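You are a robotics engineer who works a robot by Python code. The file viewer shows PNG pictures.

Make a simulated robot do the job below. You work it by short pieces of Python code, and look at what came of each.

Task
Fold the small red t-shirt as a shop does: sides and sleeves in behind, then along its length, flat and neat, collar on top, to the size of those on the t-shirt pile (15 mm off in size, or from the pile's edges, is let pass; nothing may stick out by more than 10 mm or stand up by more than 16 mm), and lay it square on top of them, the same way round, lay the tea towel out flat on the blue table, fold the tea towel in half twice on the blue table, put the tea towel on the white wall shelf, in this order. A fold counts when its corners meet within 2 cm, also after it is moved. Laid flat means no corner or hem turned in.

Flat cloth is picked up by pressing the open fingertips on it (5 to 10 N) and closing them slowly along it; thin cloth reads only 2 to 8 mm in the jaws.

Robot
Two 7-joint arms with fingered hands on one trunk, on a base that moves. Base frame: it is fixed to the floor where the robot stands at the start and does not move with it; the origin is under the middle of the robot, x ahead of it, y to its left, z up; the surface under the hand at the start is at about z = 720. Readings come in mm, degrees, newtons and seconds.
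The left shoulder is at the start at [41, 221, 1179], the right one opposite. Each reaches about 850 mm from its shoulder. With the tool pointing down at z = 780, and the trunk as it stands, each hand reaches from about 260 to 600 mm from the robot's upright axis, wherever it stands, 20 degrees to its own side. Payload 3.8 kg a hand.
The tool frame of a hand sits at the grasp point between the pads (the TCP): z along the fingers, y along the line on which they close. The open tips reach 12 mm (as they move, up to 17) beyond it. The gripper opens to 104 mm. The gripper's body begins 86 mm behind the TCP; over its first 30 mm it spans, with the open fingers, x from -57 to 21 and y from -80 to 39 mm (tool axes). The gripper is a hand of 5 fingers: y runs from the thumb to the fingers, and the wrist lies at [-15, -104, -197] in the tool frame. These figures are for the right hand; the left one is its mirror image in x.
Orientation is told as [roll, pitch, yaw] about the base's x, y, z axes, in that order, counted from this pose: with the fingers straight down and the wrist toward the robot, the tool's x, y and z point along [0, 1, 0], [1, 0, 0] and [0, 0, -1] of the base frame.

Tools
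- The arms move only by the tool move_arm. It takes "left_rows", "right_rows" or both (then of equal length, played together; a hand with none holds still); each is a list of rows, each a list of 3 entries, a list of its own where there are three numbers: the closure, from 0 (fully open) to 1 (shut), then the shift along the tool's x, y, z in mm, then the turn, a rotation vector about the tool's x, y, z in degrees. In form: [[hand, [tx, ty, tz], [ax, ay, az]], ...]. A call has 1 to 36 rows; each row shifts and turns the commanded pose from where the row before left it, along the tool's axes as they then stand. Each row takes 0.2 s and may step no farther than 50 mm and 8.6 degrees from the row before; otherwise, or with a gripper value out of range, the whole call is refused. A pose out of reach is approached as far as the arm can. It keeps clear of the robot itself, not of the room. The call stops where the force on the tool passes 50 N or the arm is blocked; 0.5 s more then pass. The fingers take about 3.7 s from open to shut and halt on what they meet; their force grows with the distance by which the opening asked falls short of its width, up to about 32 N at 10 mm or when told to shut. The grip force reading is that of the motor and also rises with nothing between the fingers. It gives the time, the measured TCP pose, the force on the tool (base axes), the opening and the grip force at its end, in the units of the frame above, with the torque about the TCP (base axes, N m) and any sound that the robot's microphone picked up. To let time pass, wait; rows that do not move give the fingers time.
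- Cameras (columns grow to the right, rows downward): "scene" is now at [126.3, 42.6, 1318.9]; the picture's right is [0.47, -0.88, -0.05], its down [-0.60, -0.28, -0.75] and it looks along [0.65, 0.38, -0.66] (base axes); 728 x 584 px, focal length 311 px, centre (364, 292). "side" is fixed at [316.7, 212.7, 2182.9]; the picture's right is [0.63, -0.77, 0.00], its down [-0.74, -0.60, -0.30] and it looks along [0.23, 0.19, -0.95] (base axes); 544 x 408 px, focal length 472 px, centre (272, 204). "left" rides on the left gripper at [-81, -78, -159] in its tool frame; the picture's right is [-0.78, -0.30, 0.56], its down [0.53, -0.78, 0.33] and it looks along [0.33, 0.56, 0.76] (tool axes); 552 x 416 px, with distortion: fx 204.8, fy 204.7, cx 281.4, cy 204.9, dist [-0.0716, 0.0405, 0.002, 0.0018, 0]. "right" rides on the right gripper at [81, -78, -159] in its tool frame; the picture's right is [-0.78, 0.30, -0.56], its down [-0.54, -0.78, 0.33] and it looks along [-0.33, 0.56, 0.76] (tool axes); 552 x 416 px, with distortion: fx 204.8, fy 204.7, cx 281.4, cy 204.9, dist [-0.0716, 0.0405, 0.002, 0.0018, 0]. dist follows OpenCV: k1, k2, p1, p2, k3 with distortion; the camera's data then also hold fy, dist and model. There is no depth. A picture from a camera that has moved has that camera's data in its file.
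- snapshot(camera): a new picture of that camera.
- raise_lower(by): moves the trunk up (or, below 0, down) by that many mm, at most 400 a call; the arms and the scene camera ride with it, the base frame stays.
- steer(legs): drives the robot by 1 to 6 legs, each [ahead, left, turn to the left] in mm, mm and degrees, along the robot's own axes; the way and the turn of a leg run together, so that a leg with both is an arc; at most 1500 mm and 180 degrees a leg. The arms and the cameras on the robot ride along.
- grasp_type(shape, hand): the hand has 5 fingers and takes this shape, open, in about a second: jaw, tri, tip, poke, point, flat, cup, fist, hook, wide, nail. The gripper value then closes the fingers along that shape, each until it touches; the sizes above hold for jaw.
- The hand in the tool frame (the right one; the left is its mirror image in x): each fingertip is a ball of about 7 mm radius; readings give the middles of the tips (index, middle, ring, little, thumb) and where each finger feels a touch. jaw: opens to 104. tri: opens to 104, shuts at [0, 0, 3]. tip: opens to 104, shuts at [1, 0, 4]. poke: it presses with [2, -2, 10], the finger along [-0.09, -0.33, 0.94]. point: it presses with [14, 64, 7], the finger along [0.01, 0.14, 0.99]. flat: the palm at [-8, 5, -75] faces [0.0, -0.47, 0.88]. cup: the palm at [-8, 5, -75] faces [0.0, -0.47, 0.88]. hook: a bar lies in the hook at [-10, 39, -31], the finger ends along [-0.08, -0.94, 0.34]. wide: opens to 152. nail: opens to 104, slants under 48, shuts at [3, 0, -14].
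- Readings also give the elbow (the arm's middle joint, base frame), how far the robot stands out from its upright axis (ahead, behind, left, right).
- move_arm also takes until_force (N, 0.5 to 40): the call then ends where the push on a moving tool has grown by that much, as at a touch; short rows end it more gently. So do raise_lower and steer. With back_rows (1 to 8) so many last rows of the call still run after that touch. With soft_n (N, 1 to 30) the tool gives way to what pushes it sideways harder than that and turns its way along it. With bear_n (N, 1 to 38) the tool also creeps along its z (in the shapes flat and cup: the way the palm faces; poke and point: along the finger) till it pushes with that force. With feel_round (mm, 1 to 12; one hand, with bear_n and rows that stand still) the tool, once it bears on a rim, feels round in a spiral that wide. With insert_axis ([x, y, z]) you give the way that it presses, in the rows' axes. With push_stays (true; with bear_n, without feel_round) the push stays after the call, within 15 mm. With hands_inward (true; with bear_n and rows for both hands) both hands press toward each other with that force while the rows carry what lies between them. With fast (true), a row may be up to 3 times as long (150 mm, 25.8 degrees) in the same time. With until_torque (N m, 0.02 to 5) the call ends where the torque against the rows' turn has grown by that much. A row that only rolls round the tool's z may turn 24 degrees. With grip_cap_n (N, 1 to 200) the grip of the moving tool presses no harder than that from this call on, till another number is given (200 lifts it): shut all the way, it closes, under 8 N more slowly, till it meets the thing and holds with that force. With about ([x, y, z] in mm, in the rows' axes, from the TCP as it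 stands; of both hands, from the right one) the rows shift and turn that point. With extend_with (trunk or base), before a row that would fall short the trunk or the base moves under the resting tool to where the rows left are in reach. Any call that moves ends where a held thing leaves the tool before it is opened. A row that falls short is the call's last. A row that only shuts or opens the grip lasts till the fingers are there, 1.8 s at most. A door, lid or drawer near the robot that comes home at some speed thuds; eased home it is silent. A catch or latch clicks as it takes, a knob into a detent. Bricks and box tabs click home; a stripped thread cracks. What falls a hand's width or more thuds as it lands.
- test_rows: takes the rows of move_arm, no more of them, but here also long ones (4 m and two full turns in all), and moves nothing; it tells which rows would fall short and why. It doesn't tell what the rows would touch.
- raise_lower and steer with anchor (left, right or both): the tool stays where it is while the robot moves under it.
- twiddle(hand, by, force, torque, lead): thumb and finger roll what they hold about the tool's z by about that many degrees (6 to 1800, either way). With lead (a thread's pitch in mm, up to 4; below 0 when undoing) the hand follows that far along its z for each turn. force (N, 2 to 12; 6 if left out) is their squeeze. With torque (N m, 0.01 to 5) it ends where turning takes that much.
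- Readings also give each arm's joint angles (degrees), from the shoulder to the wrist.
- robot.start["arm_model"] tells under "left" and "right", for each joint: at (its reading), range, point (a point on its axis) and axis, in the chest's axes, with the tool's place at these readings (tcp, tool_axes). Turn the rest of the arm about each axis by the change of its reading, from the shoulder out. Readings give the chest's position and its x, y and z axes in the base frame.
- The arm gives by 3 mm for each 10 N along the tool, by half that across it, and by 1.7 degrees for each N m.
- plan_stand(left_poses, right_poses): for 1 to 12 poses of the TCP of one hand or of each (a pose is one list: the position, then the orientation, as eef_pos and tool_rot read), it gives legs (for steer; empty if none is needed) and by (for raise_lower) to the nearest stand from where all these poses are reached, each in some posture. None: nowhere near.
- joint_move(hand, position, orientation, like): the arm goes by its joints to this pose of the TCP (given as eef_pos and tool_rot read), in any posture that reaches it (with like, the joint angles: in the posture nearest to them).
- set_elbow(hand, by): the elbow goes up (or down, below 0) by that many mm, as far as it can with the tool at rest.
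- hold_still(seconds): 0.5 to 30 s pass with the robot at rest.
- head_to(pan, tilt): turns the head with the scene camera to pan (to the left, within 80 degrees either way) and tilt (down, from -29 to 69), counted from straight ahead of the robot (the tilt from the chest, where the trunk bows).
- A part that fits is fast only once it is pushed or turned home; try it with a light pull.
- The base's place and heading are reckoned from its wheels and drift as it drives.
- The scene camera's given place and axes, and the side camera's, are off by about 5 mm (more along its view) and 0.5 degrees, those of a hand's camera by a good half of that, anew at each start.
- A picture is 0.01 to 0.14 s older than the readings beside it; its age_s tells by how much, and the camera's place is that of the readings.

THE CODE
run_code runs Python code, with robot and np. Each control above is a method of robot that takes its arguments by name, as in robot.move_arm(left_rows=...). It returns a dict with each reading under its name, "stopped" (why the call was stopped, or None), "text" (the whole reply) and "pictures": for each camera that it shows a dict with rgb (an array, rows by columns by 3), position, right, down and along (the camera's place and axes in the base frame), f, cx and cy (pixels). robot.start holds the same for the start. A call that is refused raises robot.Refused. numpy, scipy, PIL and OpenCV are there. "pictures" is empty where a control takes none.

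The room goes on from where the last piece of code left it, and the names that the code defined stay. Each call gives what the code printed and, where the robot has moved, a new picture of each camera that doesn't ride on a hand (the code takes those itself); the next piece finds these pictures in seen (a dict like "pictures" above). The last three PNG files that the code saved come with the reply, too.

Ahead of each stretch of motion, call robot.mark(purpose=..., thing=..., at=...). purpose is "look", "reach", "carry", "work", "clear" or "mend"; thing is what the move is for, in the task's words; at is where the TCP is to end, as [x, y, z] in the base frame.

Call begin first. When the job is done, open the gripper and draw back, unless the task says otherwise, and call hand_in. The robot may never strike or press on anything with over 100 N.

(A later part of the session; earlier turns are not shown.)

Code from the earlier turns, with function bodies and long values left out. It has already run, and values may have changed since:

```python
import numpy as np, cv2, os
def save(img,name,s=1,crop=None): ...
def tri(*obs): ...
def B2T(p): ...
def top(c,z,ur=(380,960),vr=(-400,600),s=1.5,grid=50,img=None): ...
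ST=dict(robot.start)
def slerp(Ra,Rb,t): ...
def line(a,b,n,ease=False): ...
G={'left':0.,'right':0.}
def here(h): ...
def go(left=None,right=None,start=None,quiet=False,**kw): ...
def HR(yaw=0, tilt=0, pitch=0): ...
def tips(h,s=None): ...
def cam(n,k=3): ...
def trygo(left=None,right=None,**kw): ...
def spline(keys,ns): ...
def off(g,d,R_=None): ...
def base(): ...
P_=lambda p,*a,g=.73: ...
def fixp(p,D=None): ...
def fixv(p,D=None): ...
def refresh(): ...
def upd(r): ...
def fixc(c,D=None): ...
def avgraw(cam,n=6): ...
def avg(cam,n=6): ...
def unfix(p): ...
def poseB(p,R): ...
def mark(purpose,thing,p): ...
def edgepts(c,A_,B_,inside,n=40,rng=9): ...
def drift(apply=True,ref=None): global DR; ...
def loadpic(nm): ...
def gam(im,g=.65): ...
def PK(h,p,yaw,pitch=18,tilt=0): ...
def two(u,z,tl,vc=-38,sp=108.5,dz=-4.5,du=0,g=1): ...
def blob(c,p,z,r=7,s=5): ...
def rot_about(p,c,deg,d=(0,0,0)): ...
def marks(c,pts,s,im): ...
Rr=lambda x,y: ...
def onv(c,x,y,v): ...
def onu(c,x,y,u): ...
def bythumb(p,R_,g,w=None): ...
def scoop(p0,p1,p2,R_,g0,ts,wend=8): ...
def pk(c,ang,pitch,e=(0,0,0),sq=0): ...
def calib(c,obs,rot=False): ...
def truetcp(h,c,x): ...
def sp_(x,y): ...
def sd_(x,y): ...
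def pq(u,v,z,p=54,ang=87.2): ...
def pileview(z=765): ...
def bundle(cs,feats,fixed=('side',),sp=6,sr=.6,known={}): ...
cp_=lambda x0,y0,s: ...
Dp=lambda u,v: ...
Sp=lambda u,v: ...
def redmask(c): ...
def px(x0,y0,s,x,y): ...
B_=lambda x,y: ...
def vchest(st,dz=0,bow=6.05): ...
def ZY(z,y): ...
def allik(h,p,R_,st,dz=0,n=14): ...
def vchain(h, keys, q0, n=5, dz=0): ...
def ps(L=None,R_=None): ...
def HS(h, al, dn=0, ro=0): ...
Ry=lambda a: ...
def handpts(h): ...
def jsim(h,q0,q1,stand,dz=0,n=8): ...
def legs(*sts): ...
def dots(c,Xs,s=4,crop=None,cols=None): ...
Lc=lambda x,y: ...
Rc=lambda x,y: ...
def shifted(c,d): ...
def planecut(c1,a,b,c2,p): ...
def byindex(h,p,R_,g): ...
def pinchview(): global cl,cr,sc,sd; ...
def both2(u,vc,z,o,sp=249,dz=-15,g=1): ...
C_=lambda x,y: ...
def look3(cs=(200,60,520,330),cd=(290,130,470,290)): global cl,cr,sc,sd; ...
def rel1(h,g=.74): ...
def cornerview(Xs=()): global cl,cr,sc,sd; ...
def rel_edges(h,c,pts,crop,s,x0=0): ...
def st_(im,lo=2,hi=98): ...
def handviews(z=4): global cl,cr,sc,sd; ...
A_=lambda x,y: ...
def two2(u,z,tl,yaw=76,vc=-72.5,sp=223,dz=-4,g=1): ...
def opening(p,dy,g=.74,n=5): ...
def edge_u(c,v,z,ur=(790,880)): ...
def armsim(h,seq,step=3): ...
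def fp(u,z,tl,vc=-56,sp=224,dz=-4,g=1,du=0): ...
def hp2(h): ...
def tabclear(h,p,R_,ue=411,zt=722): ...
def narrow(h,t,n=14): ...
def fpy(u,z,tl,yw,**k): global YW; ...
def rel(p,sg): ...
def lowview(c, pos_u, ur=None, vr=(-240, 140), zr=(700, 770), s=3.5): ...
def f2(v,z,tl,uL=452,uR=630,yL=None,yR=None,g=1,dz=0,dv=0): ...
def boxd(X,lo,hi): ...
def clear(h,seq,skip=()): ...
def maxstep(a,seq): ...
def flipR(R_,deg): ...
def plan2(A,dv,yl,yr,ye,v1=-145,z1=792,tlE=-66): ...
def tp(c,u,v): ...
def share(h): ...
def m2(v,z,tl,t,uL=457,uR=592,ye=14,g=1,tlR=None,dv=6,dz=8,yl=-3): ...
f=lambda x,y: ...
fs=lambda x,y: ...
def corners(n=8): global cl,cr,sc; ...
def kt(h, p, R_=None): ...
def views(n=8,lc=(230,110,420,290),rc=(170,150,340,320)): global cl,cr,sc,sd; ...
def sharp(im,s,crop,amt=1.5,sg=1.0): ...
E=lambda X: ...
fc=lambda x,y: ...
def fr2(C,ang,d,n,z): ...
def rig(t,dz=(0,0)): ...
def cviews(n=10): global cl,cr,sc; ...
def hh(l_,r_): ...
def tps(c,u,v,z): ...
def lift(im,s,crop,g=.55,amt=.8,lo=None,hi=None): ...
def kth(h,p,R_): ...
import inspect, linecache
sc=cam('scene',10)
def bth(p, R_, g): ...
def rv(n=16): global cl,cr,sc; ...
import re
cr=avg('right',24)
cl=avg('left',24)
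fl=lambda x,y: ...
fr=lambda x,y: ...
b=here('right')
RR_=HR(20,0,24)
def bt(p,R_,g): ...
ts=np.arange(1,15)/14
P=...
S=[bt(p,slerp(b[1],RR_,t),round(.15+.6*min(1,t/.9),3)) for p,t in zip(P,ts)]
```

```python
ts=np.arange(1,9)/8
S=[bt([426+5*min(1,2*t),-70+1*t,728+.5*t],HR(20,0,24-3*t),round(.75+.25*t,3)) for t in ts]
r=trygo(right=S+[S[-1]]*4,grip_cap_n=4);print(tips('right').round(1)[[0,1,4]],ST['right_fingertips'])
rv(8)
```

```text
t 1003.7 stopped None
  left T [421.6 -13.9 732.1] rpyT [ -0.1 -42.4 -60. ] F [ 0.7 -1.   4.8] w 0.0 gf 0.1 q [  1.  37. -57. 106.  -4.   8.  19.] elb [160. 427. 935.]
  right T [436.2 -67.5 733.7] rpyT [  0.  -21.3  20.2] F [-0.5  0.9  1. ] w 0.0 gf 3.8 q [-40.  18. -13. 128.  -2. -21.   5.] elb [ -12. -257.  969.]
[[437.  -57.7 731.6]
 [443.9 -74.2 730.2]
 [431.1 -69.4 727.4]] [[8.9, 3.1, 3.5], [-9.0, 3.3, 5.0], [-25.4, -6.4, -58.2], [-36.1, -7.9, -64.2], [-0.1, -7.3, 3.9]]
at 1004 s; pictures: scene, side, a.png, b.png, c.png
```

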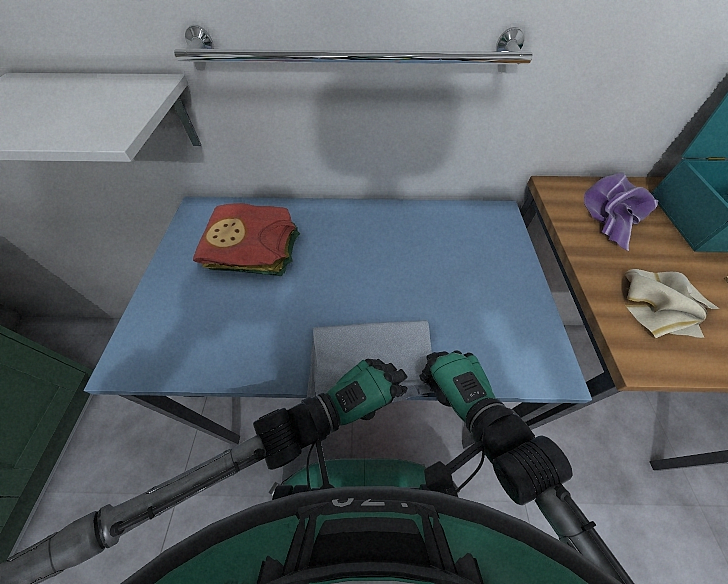

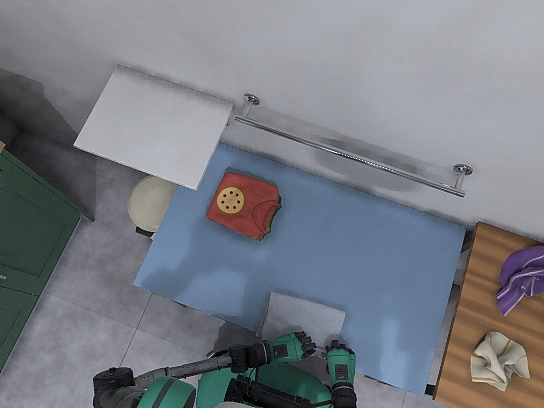

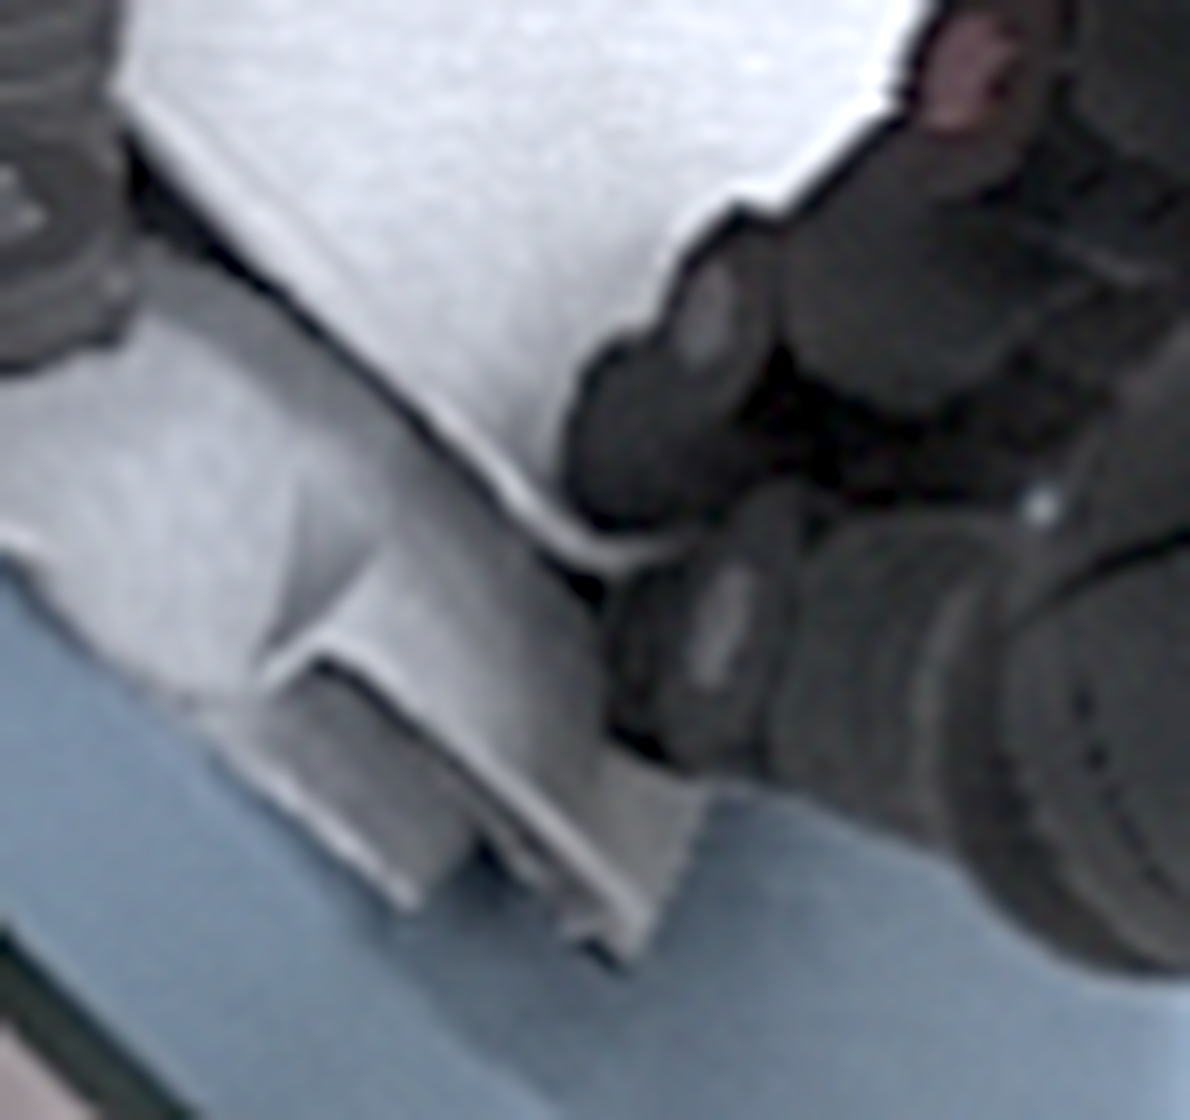

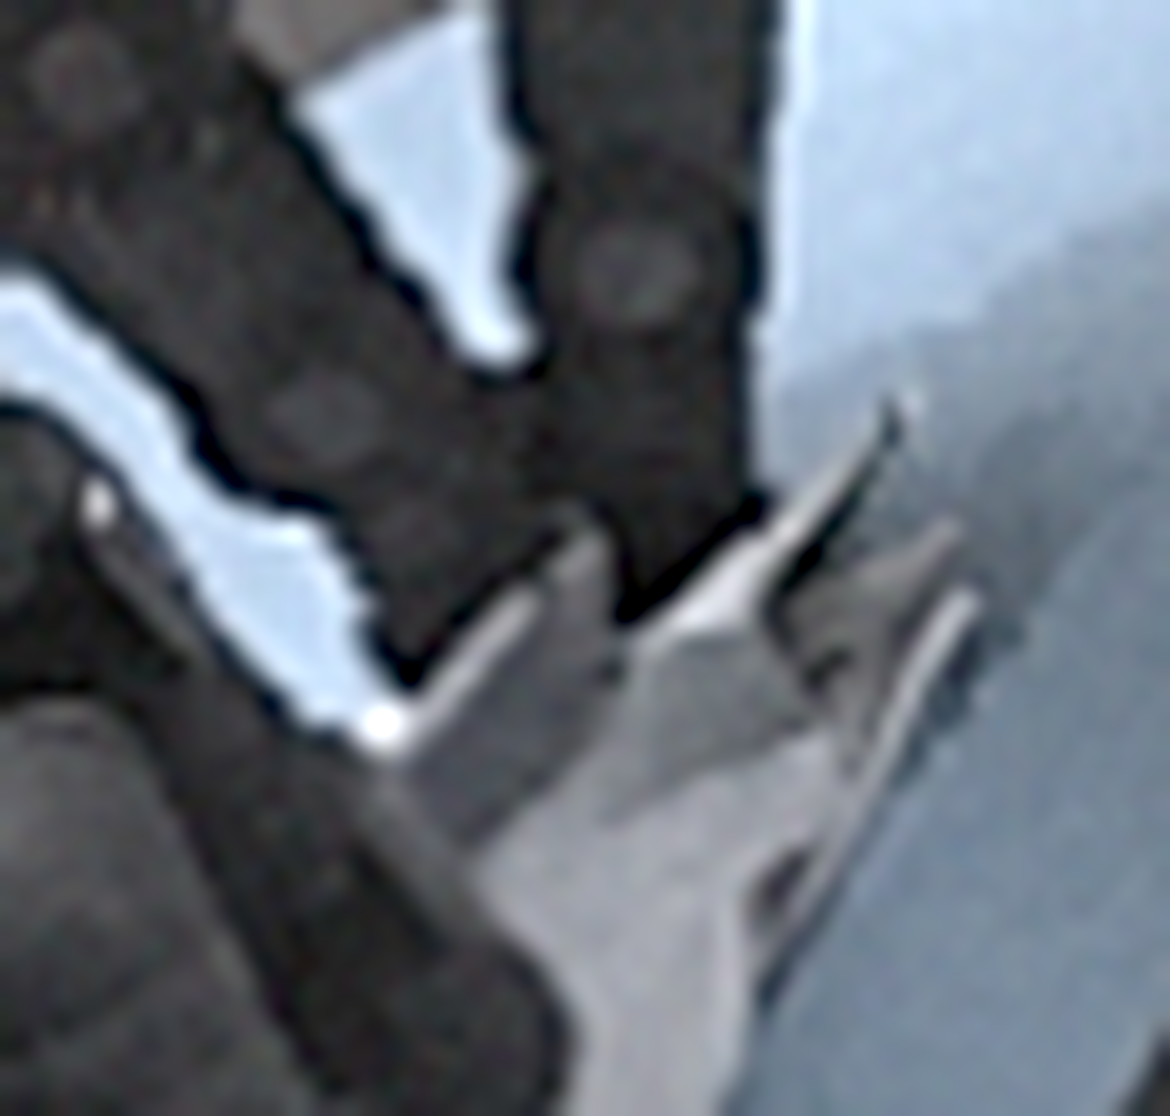

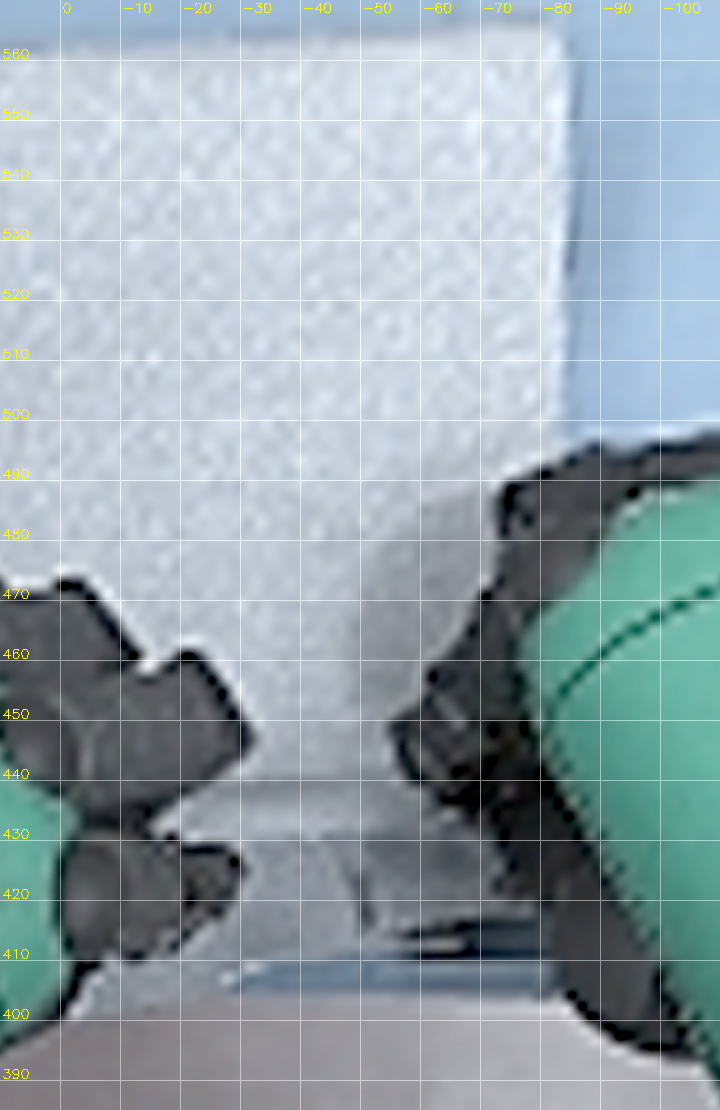

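```python
b=here('right');G['right']=1.
k1=(b[0]+[-2,0,9],HR(20,0,28),1.);k2=(b[0]+[-16,4,12],HR(20,0,40),1.)
S=spline([b,k1,k2],[3,5])
mark('work','tea towel: draw the top corner out to the others',k2[0])
r=trygo(right=S);print(tips('right').round(1)[[0,1,4]],ST['right_fingertips'])
rv(10)
```

```text
t 1005.8 stopped None
  left T [421.5 -13.8 732.1] rpyT [ -0.1 -42.3 -60. ] F [ 0.6 -1.   5.1] w 0.0 gf 0.0 q [  1.  37. -57. 106.  -4.   8.  19.] elb [160. 427. 935.]
  right T [419.9 -63.8 745.9] rpyT [  0.  -40.   20.1] F [-0.1  0.8  0.1] w 0.0 gf 3.5 q [-47.  15. -11. 121.  -4.  11.   4.] elb [ -40. -245.  991.]
[[421.4 -55.3 744. ]
 [428.4 -70.  743. ]
 [417.5 -65.8 736.8]] [[7.5, 2.1, 4.2], [-8.7, 2.6, 6.0], [-25.1, -6.0, -61.8], [-36.6, -7.1, -66.9], [-1.0, -8.1, 5.1]]
at 1006 s; pictures: scene, side, a.png, b.png, c.png
```

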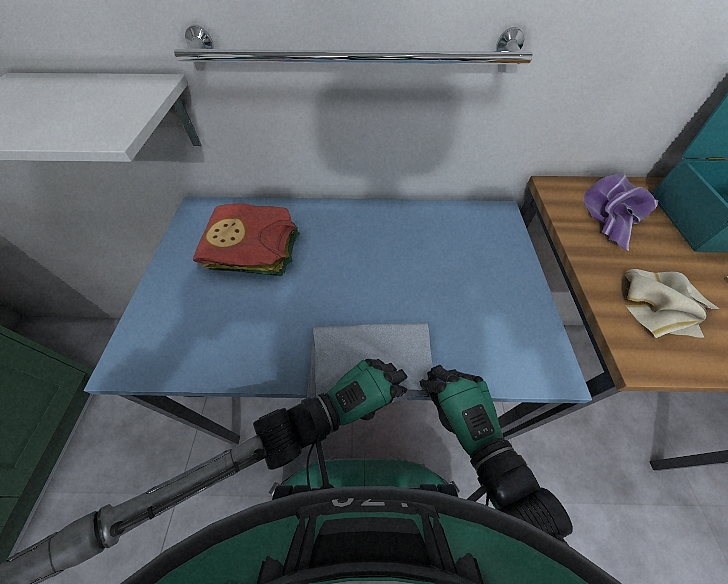

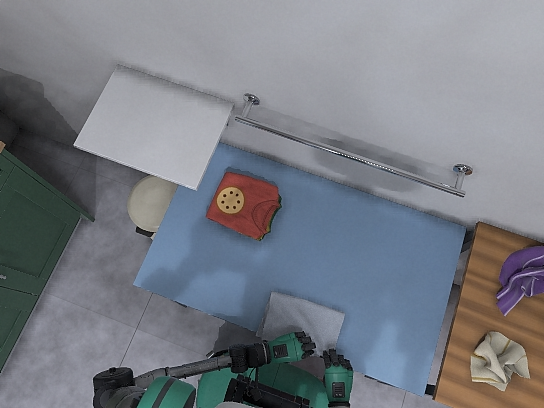

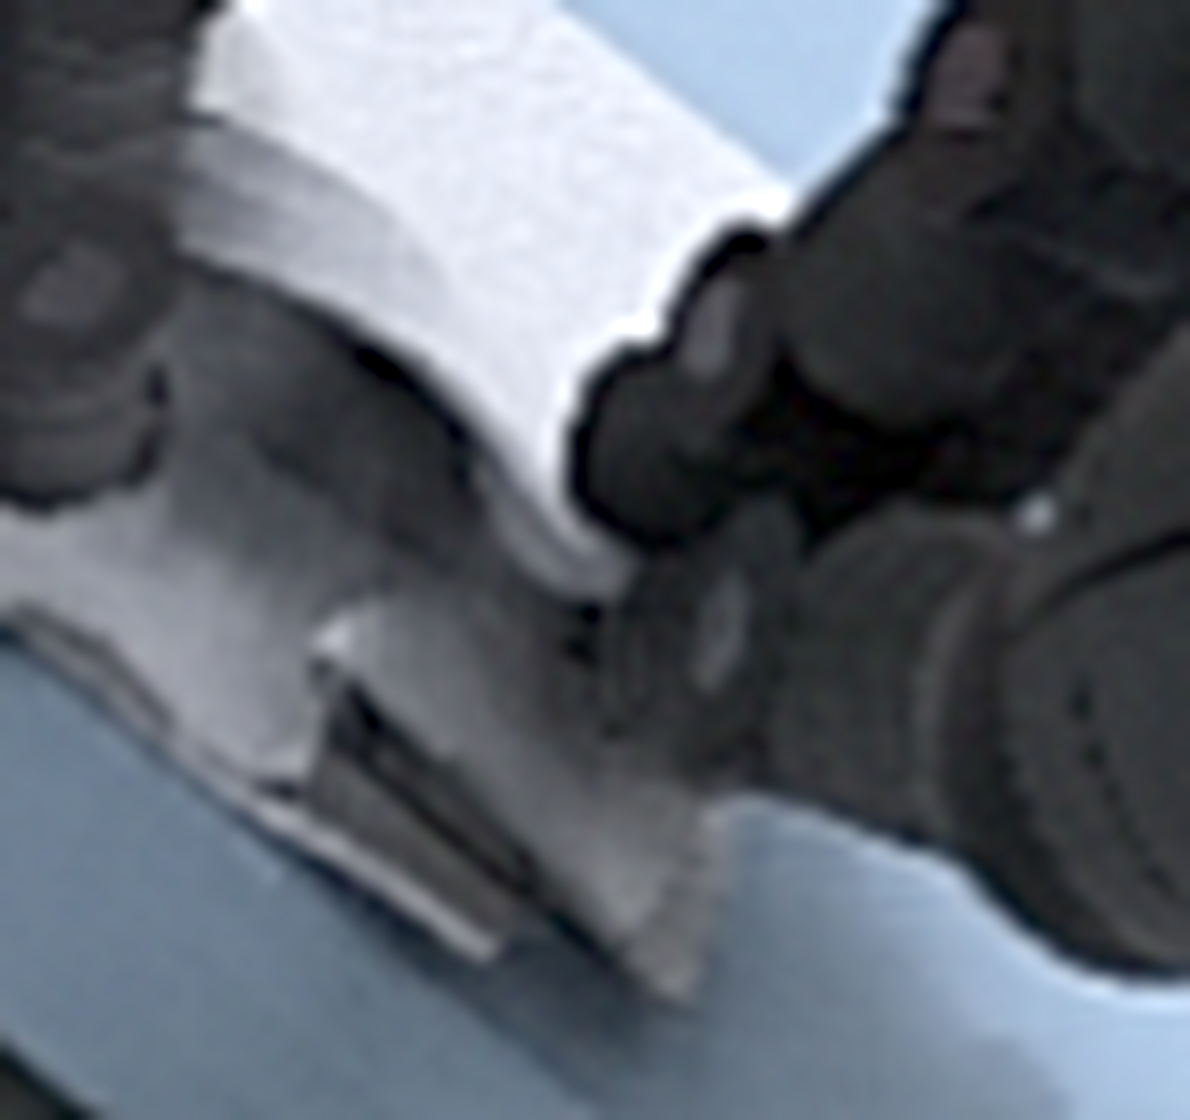

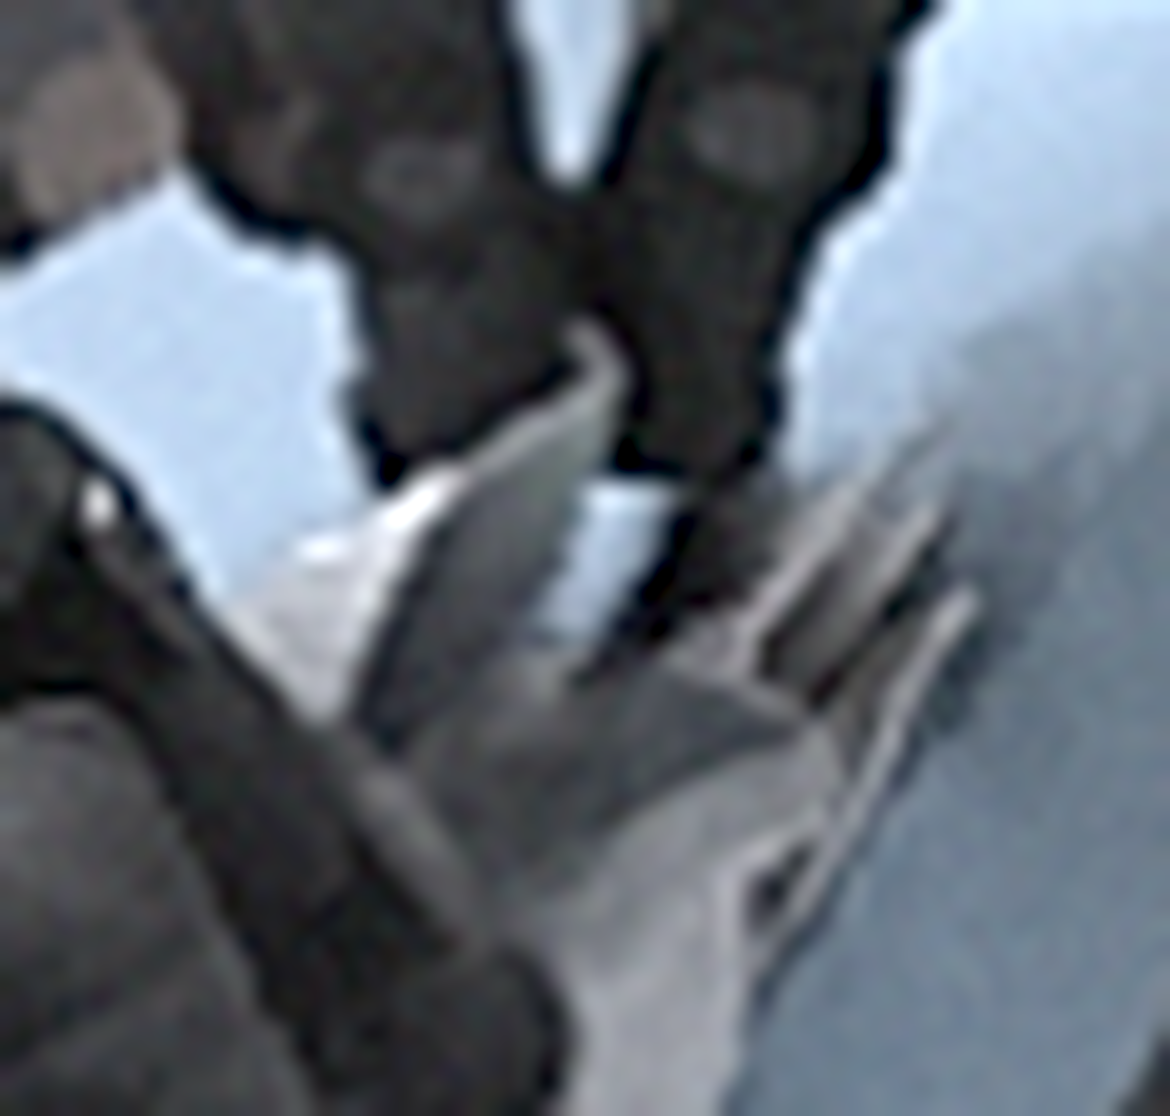

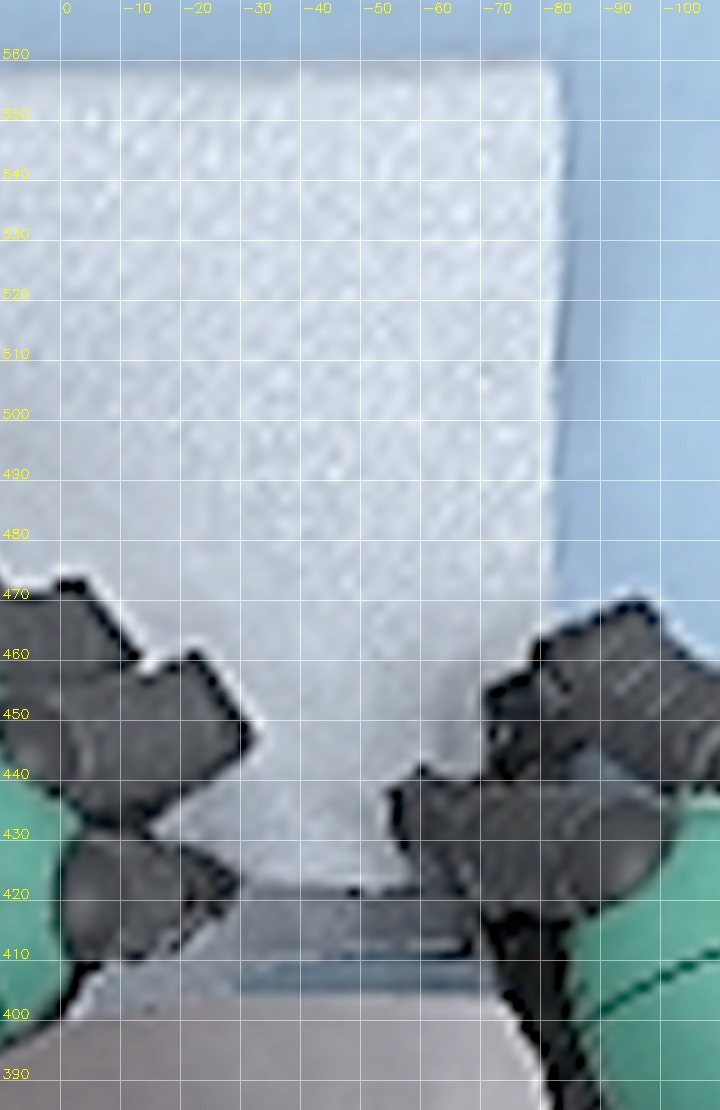

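```python
b=here('right')
S=line(b,(b[0]+[-8,2,-1],HR(20,0,47),1.),4)
r=trygo(right=S);print(tips('right').round(1)[[0,1,4]],ST['right_fingertips'])
rv(12)
save(lift(top(sc,726,(380,590),(-120,190),3.8,10),1,(0,0,1178,798),.7,0),'c.png')
```

```text
t 1007.0 stopped None
  left T [421.6 -13.9 732.1] rpyT [ -0.1 -42.4 -60. ] F [ 0.8 -1.3  5. ] w 0.0 gf 0.1 q [  1.  37. -57. 106.  -4.   8.  19.] elb [160. 427. 935.]
  right T [411.5 -61.1 744.5] rpyT [  0.1 -46.6  20. ] F [-0.2 -0.   0.3] w 0.0 gf 3.7 q [-48.  14. -11. 115.  -4.  23.   2.] elb [ -42. -238.  991.]
[[412.7 -52.6 742.8]
 [420.2 -67.1 742.3]
 [410.1 -62.6 735.1]] [[7.5, 1.5, 4.1], [-8.7, 2.6, 6.0], [-25.1, -6.0, -61.8], [-36.6, -7.1, -66.9], [-1.0, -8.1, 5.1]]
at 1007 s; pictures: scene, side, a.png, b.png, c.png
```

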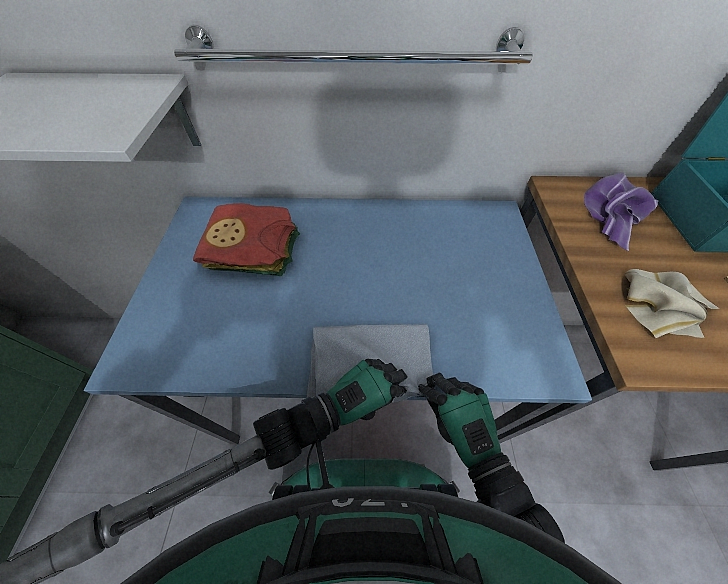

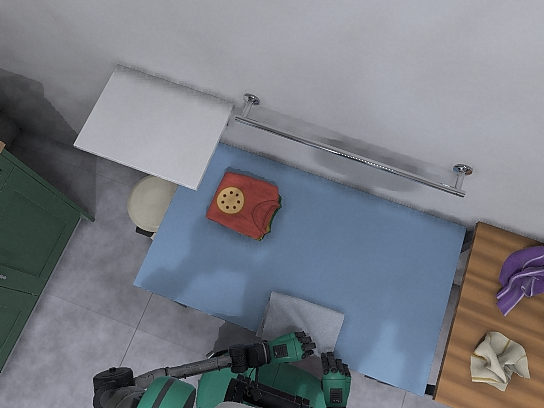

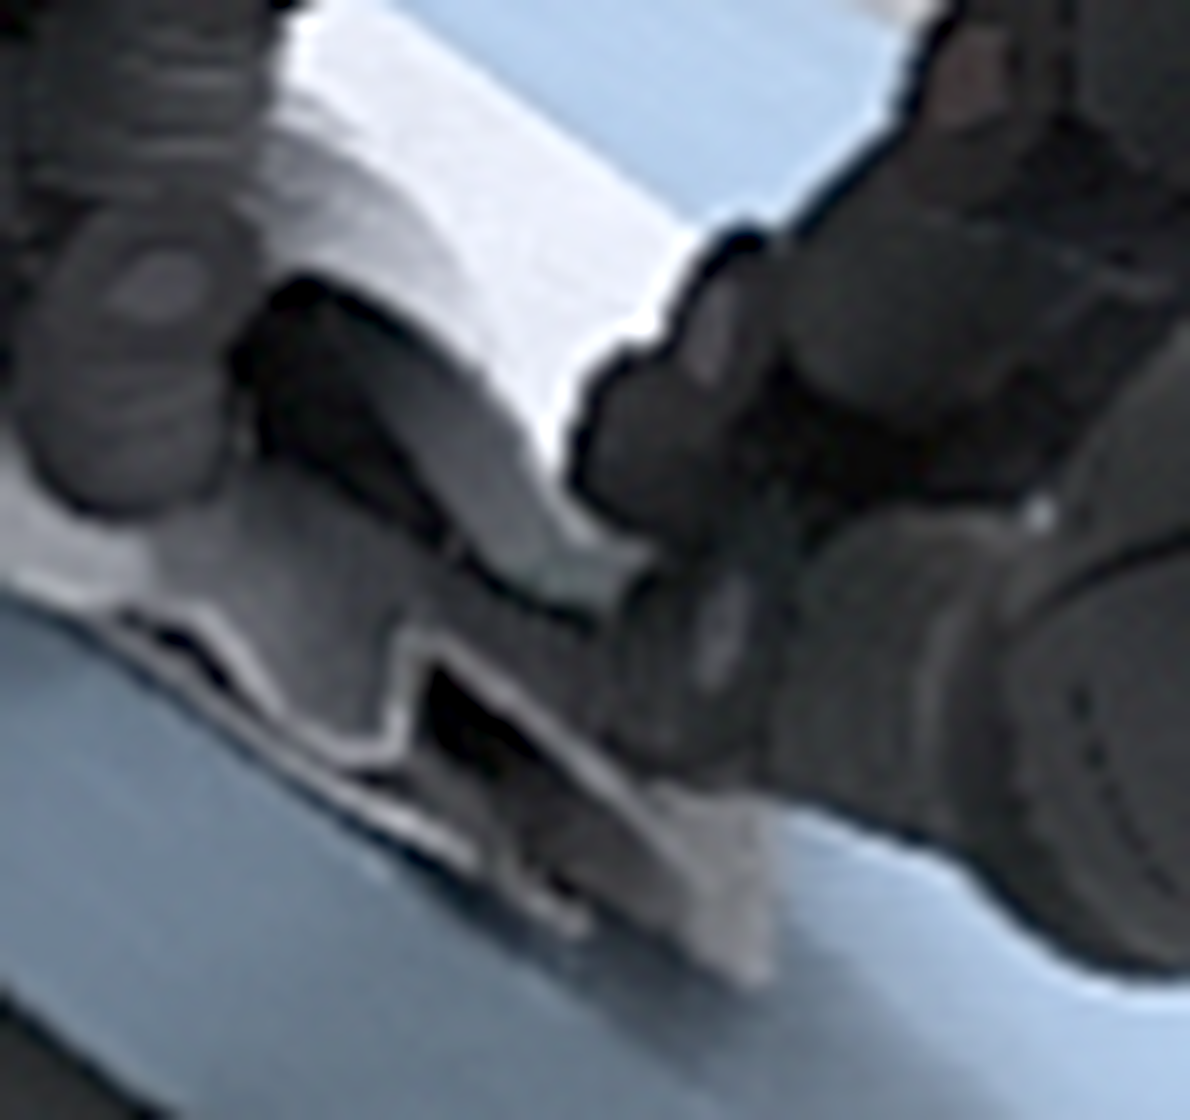

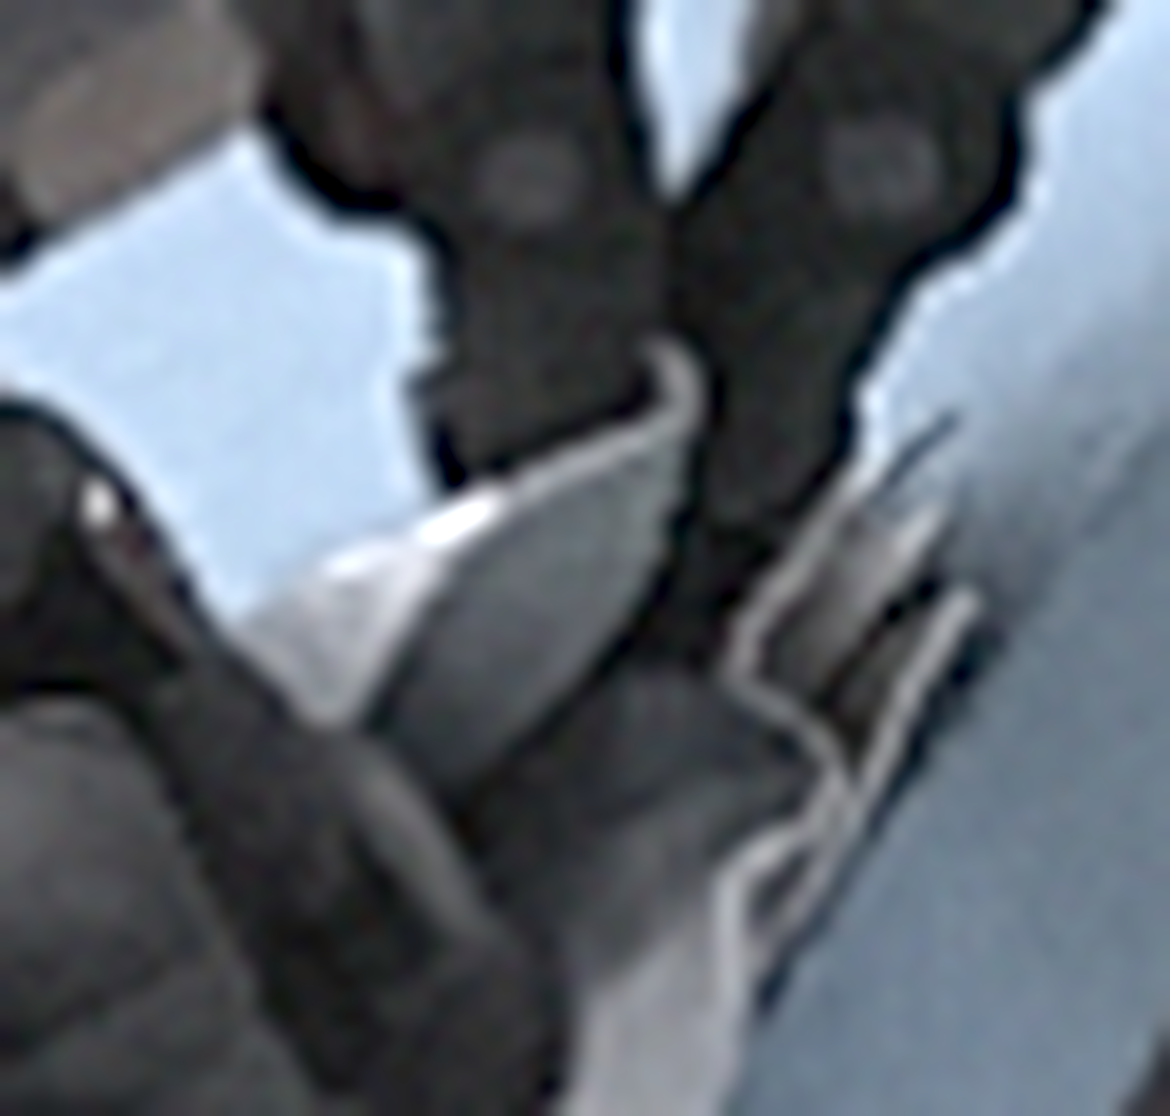

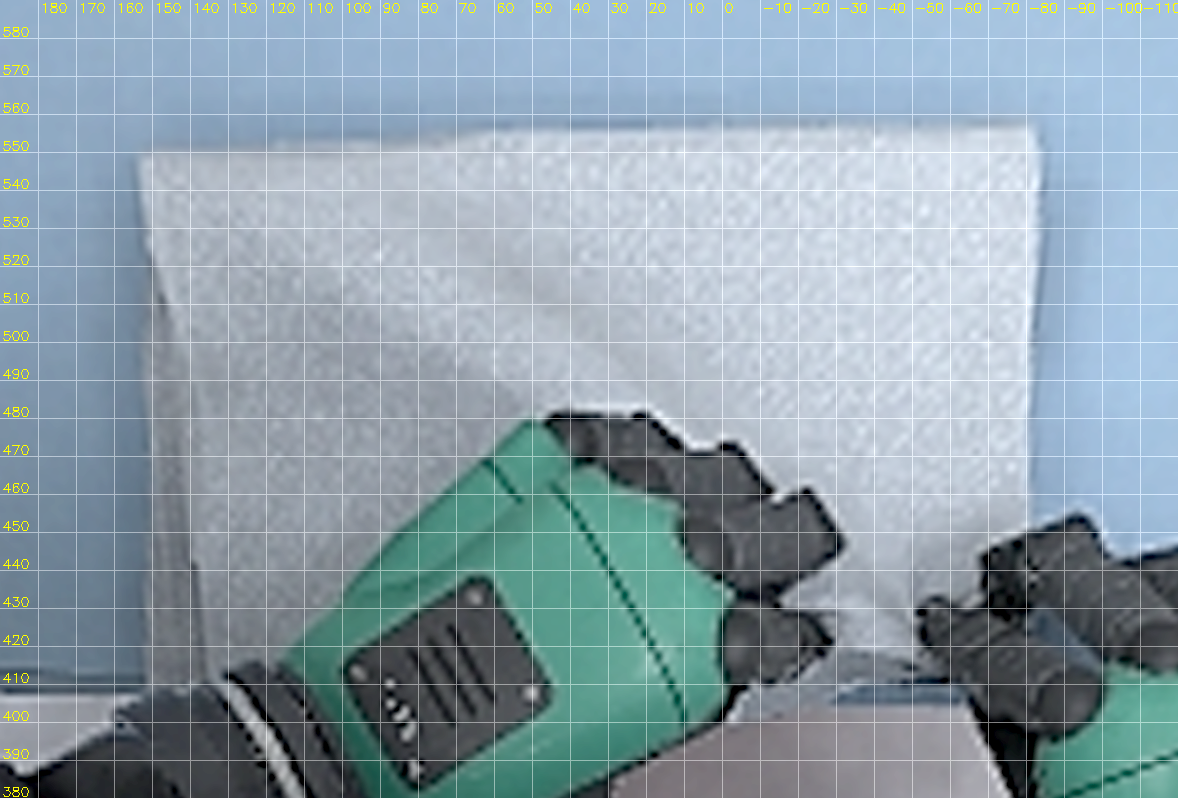

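```python
a=here('left');b=here('right');RL_=HR(-64,0,38)
L=spline([a,off(a,[-2,1,5]),off(a,[-9,4,18]),kt('left',[424,-16,768],RL_),kt('left',[445,-28,756],RL_),kt('left',[447,-30,731.5],RL_)],[2,2,3,4,5])
R_=line(b,off(b,[2,0,0]),4);R_+=[R_[-1]]*(len(L)-4)
print(maxstep(a,L))
mark('work','tea towel: hold the top layer in place',L[-1][0])
r=trygo(L,R_)
if r:
    a=here('left');go([a]*3,bear_n=4,push_stays=True)
print(tips('left')[0].round(1),tips('right').round(1)[[0,1,4]])
rv(12)
```

```text
(np.float64(9.0), np.float64(2.0))
t 1010.6 stopped None
  left T [446.6 -24.  733.7] rpyT [ -0.1 -38.  -64. ] F [ 0.1 -0.   7. ] w 0.0 gf 0.1 q [ 17.  39. -68. 105.   1.   2.  24.] elb [222. 433. 946.]
  right T [413.7 -61.2 744.9] rpyT [  0.  -46.5  20.1] F [-0.1  0.8  0. ] w 0.0 gf 3.5 q [-47.  14. -11. 116.  -4.  22.   3.] elb [ -40. -238.  989.]
t 1011.7 stopped None
  left T [446.6 -24.  733.9] rpyT [ -0.1 -37.9 -64. ] F [ 0.8 -1.2  4.4] w 0.0 gf 0.2 q [ 17.  39. -68. 105.   1.   2.  24.] elb [222. 433. 946.]
  right T [414.  -61.5 744.9] rpyT [  0.1 -46.5  20. ] F [-0.2  0.7  0.1] w 0.0 gf 4.2 q [-47.  14. -11. 116.  -4.  22.   3.] elb [ -40. -238.  989.]
[446.3 -27.  732.7] [[415.2 -53.1 743.2]
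 [422.7 -67.6 742.6]
 [412.5 -63.1 735.5]]
at 1012 s; pictures: scene, side, a.png, b.png, c.png
```

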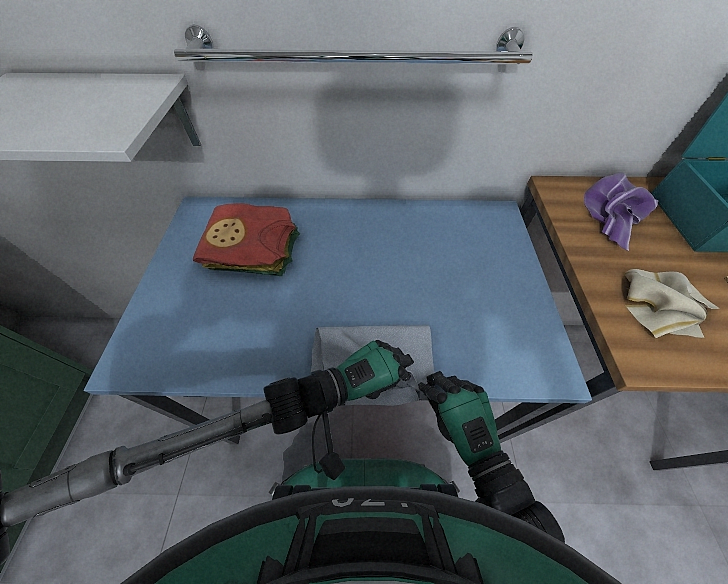

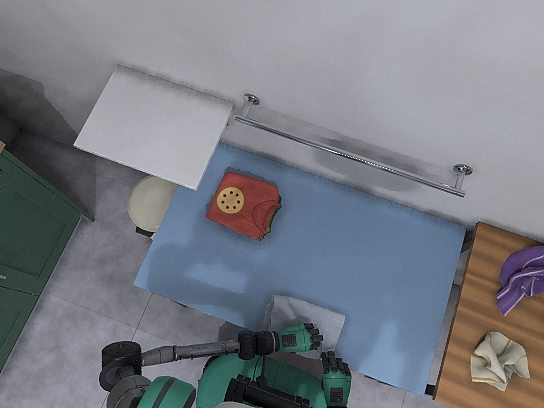

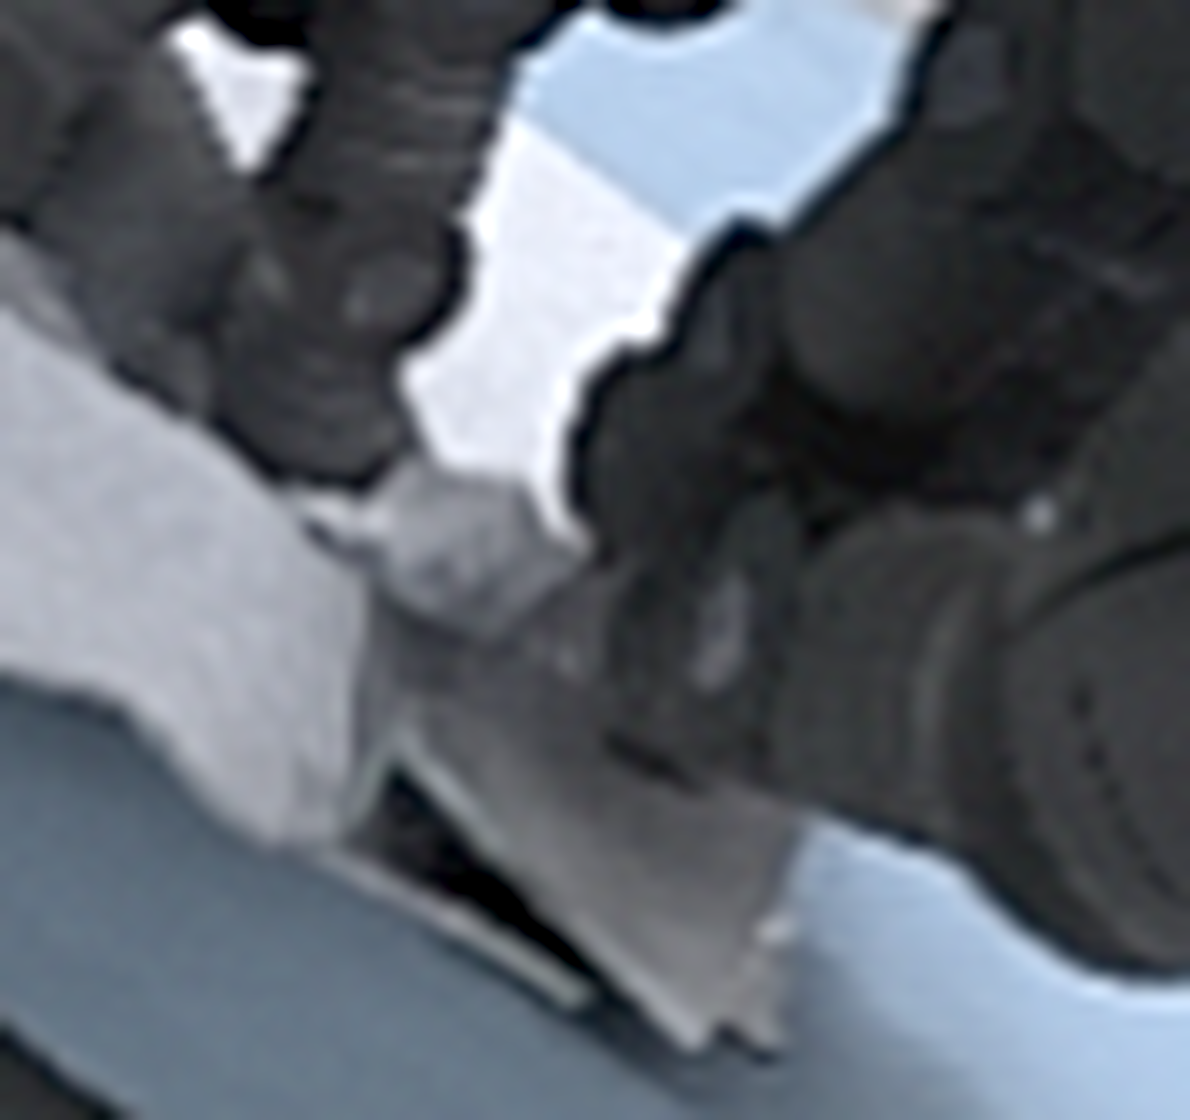

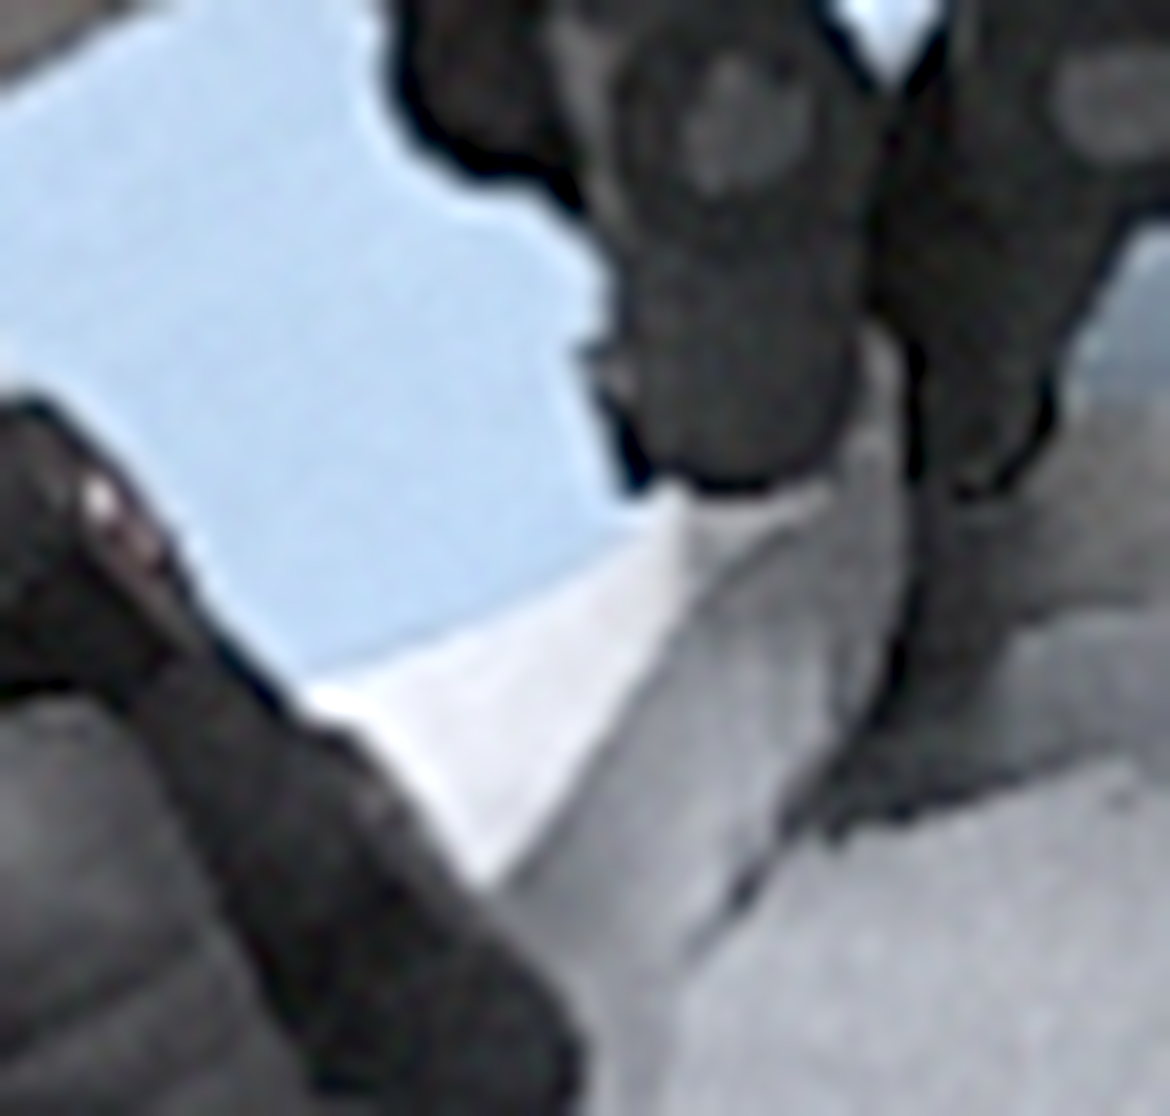

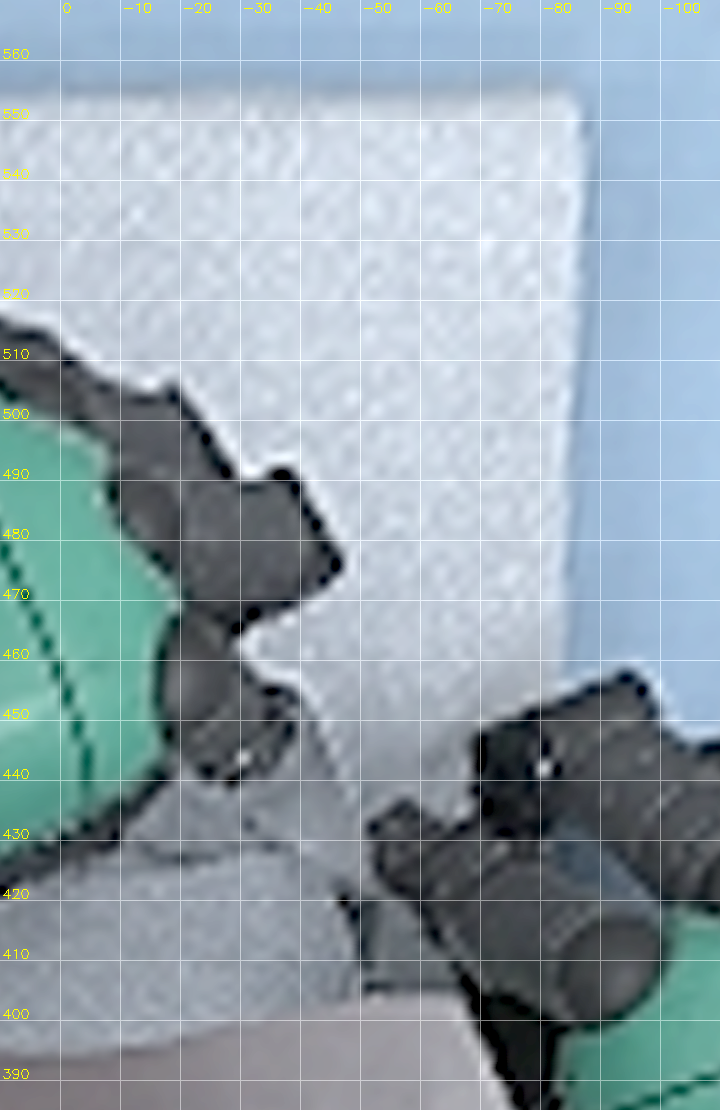

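```python
cr=avg('right',24);cl=avg('left',24);sc=cam('scene',24)
save(lift(cl['rgb'],9,(240,170,370,300),.7,.7),'b.png');save(lift(cr['rgb'],10,(175,175,295,295),.7,.7),'a.png')
save(lift(top(sc,726,(385,480),(-90,30),10,10),1,(0,0,1200,950),.7,0),'c.png')
```

```text
at 1012 s; pictures: b.png, a.png, c.png
```

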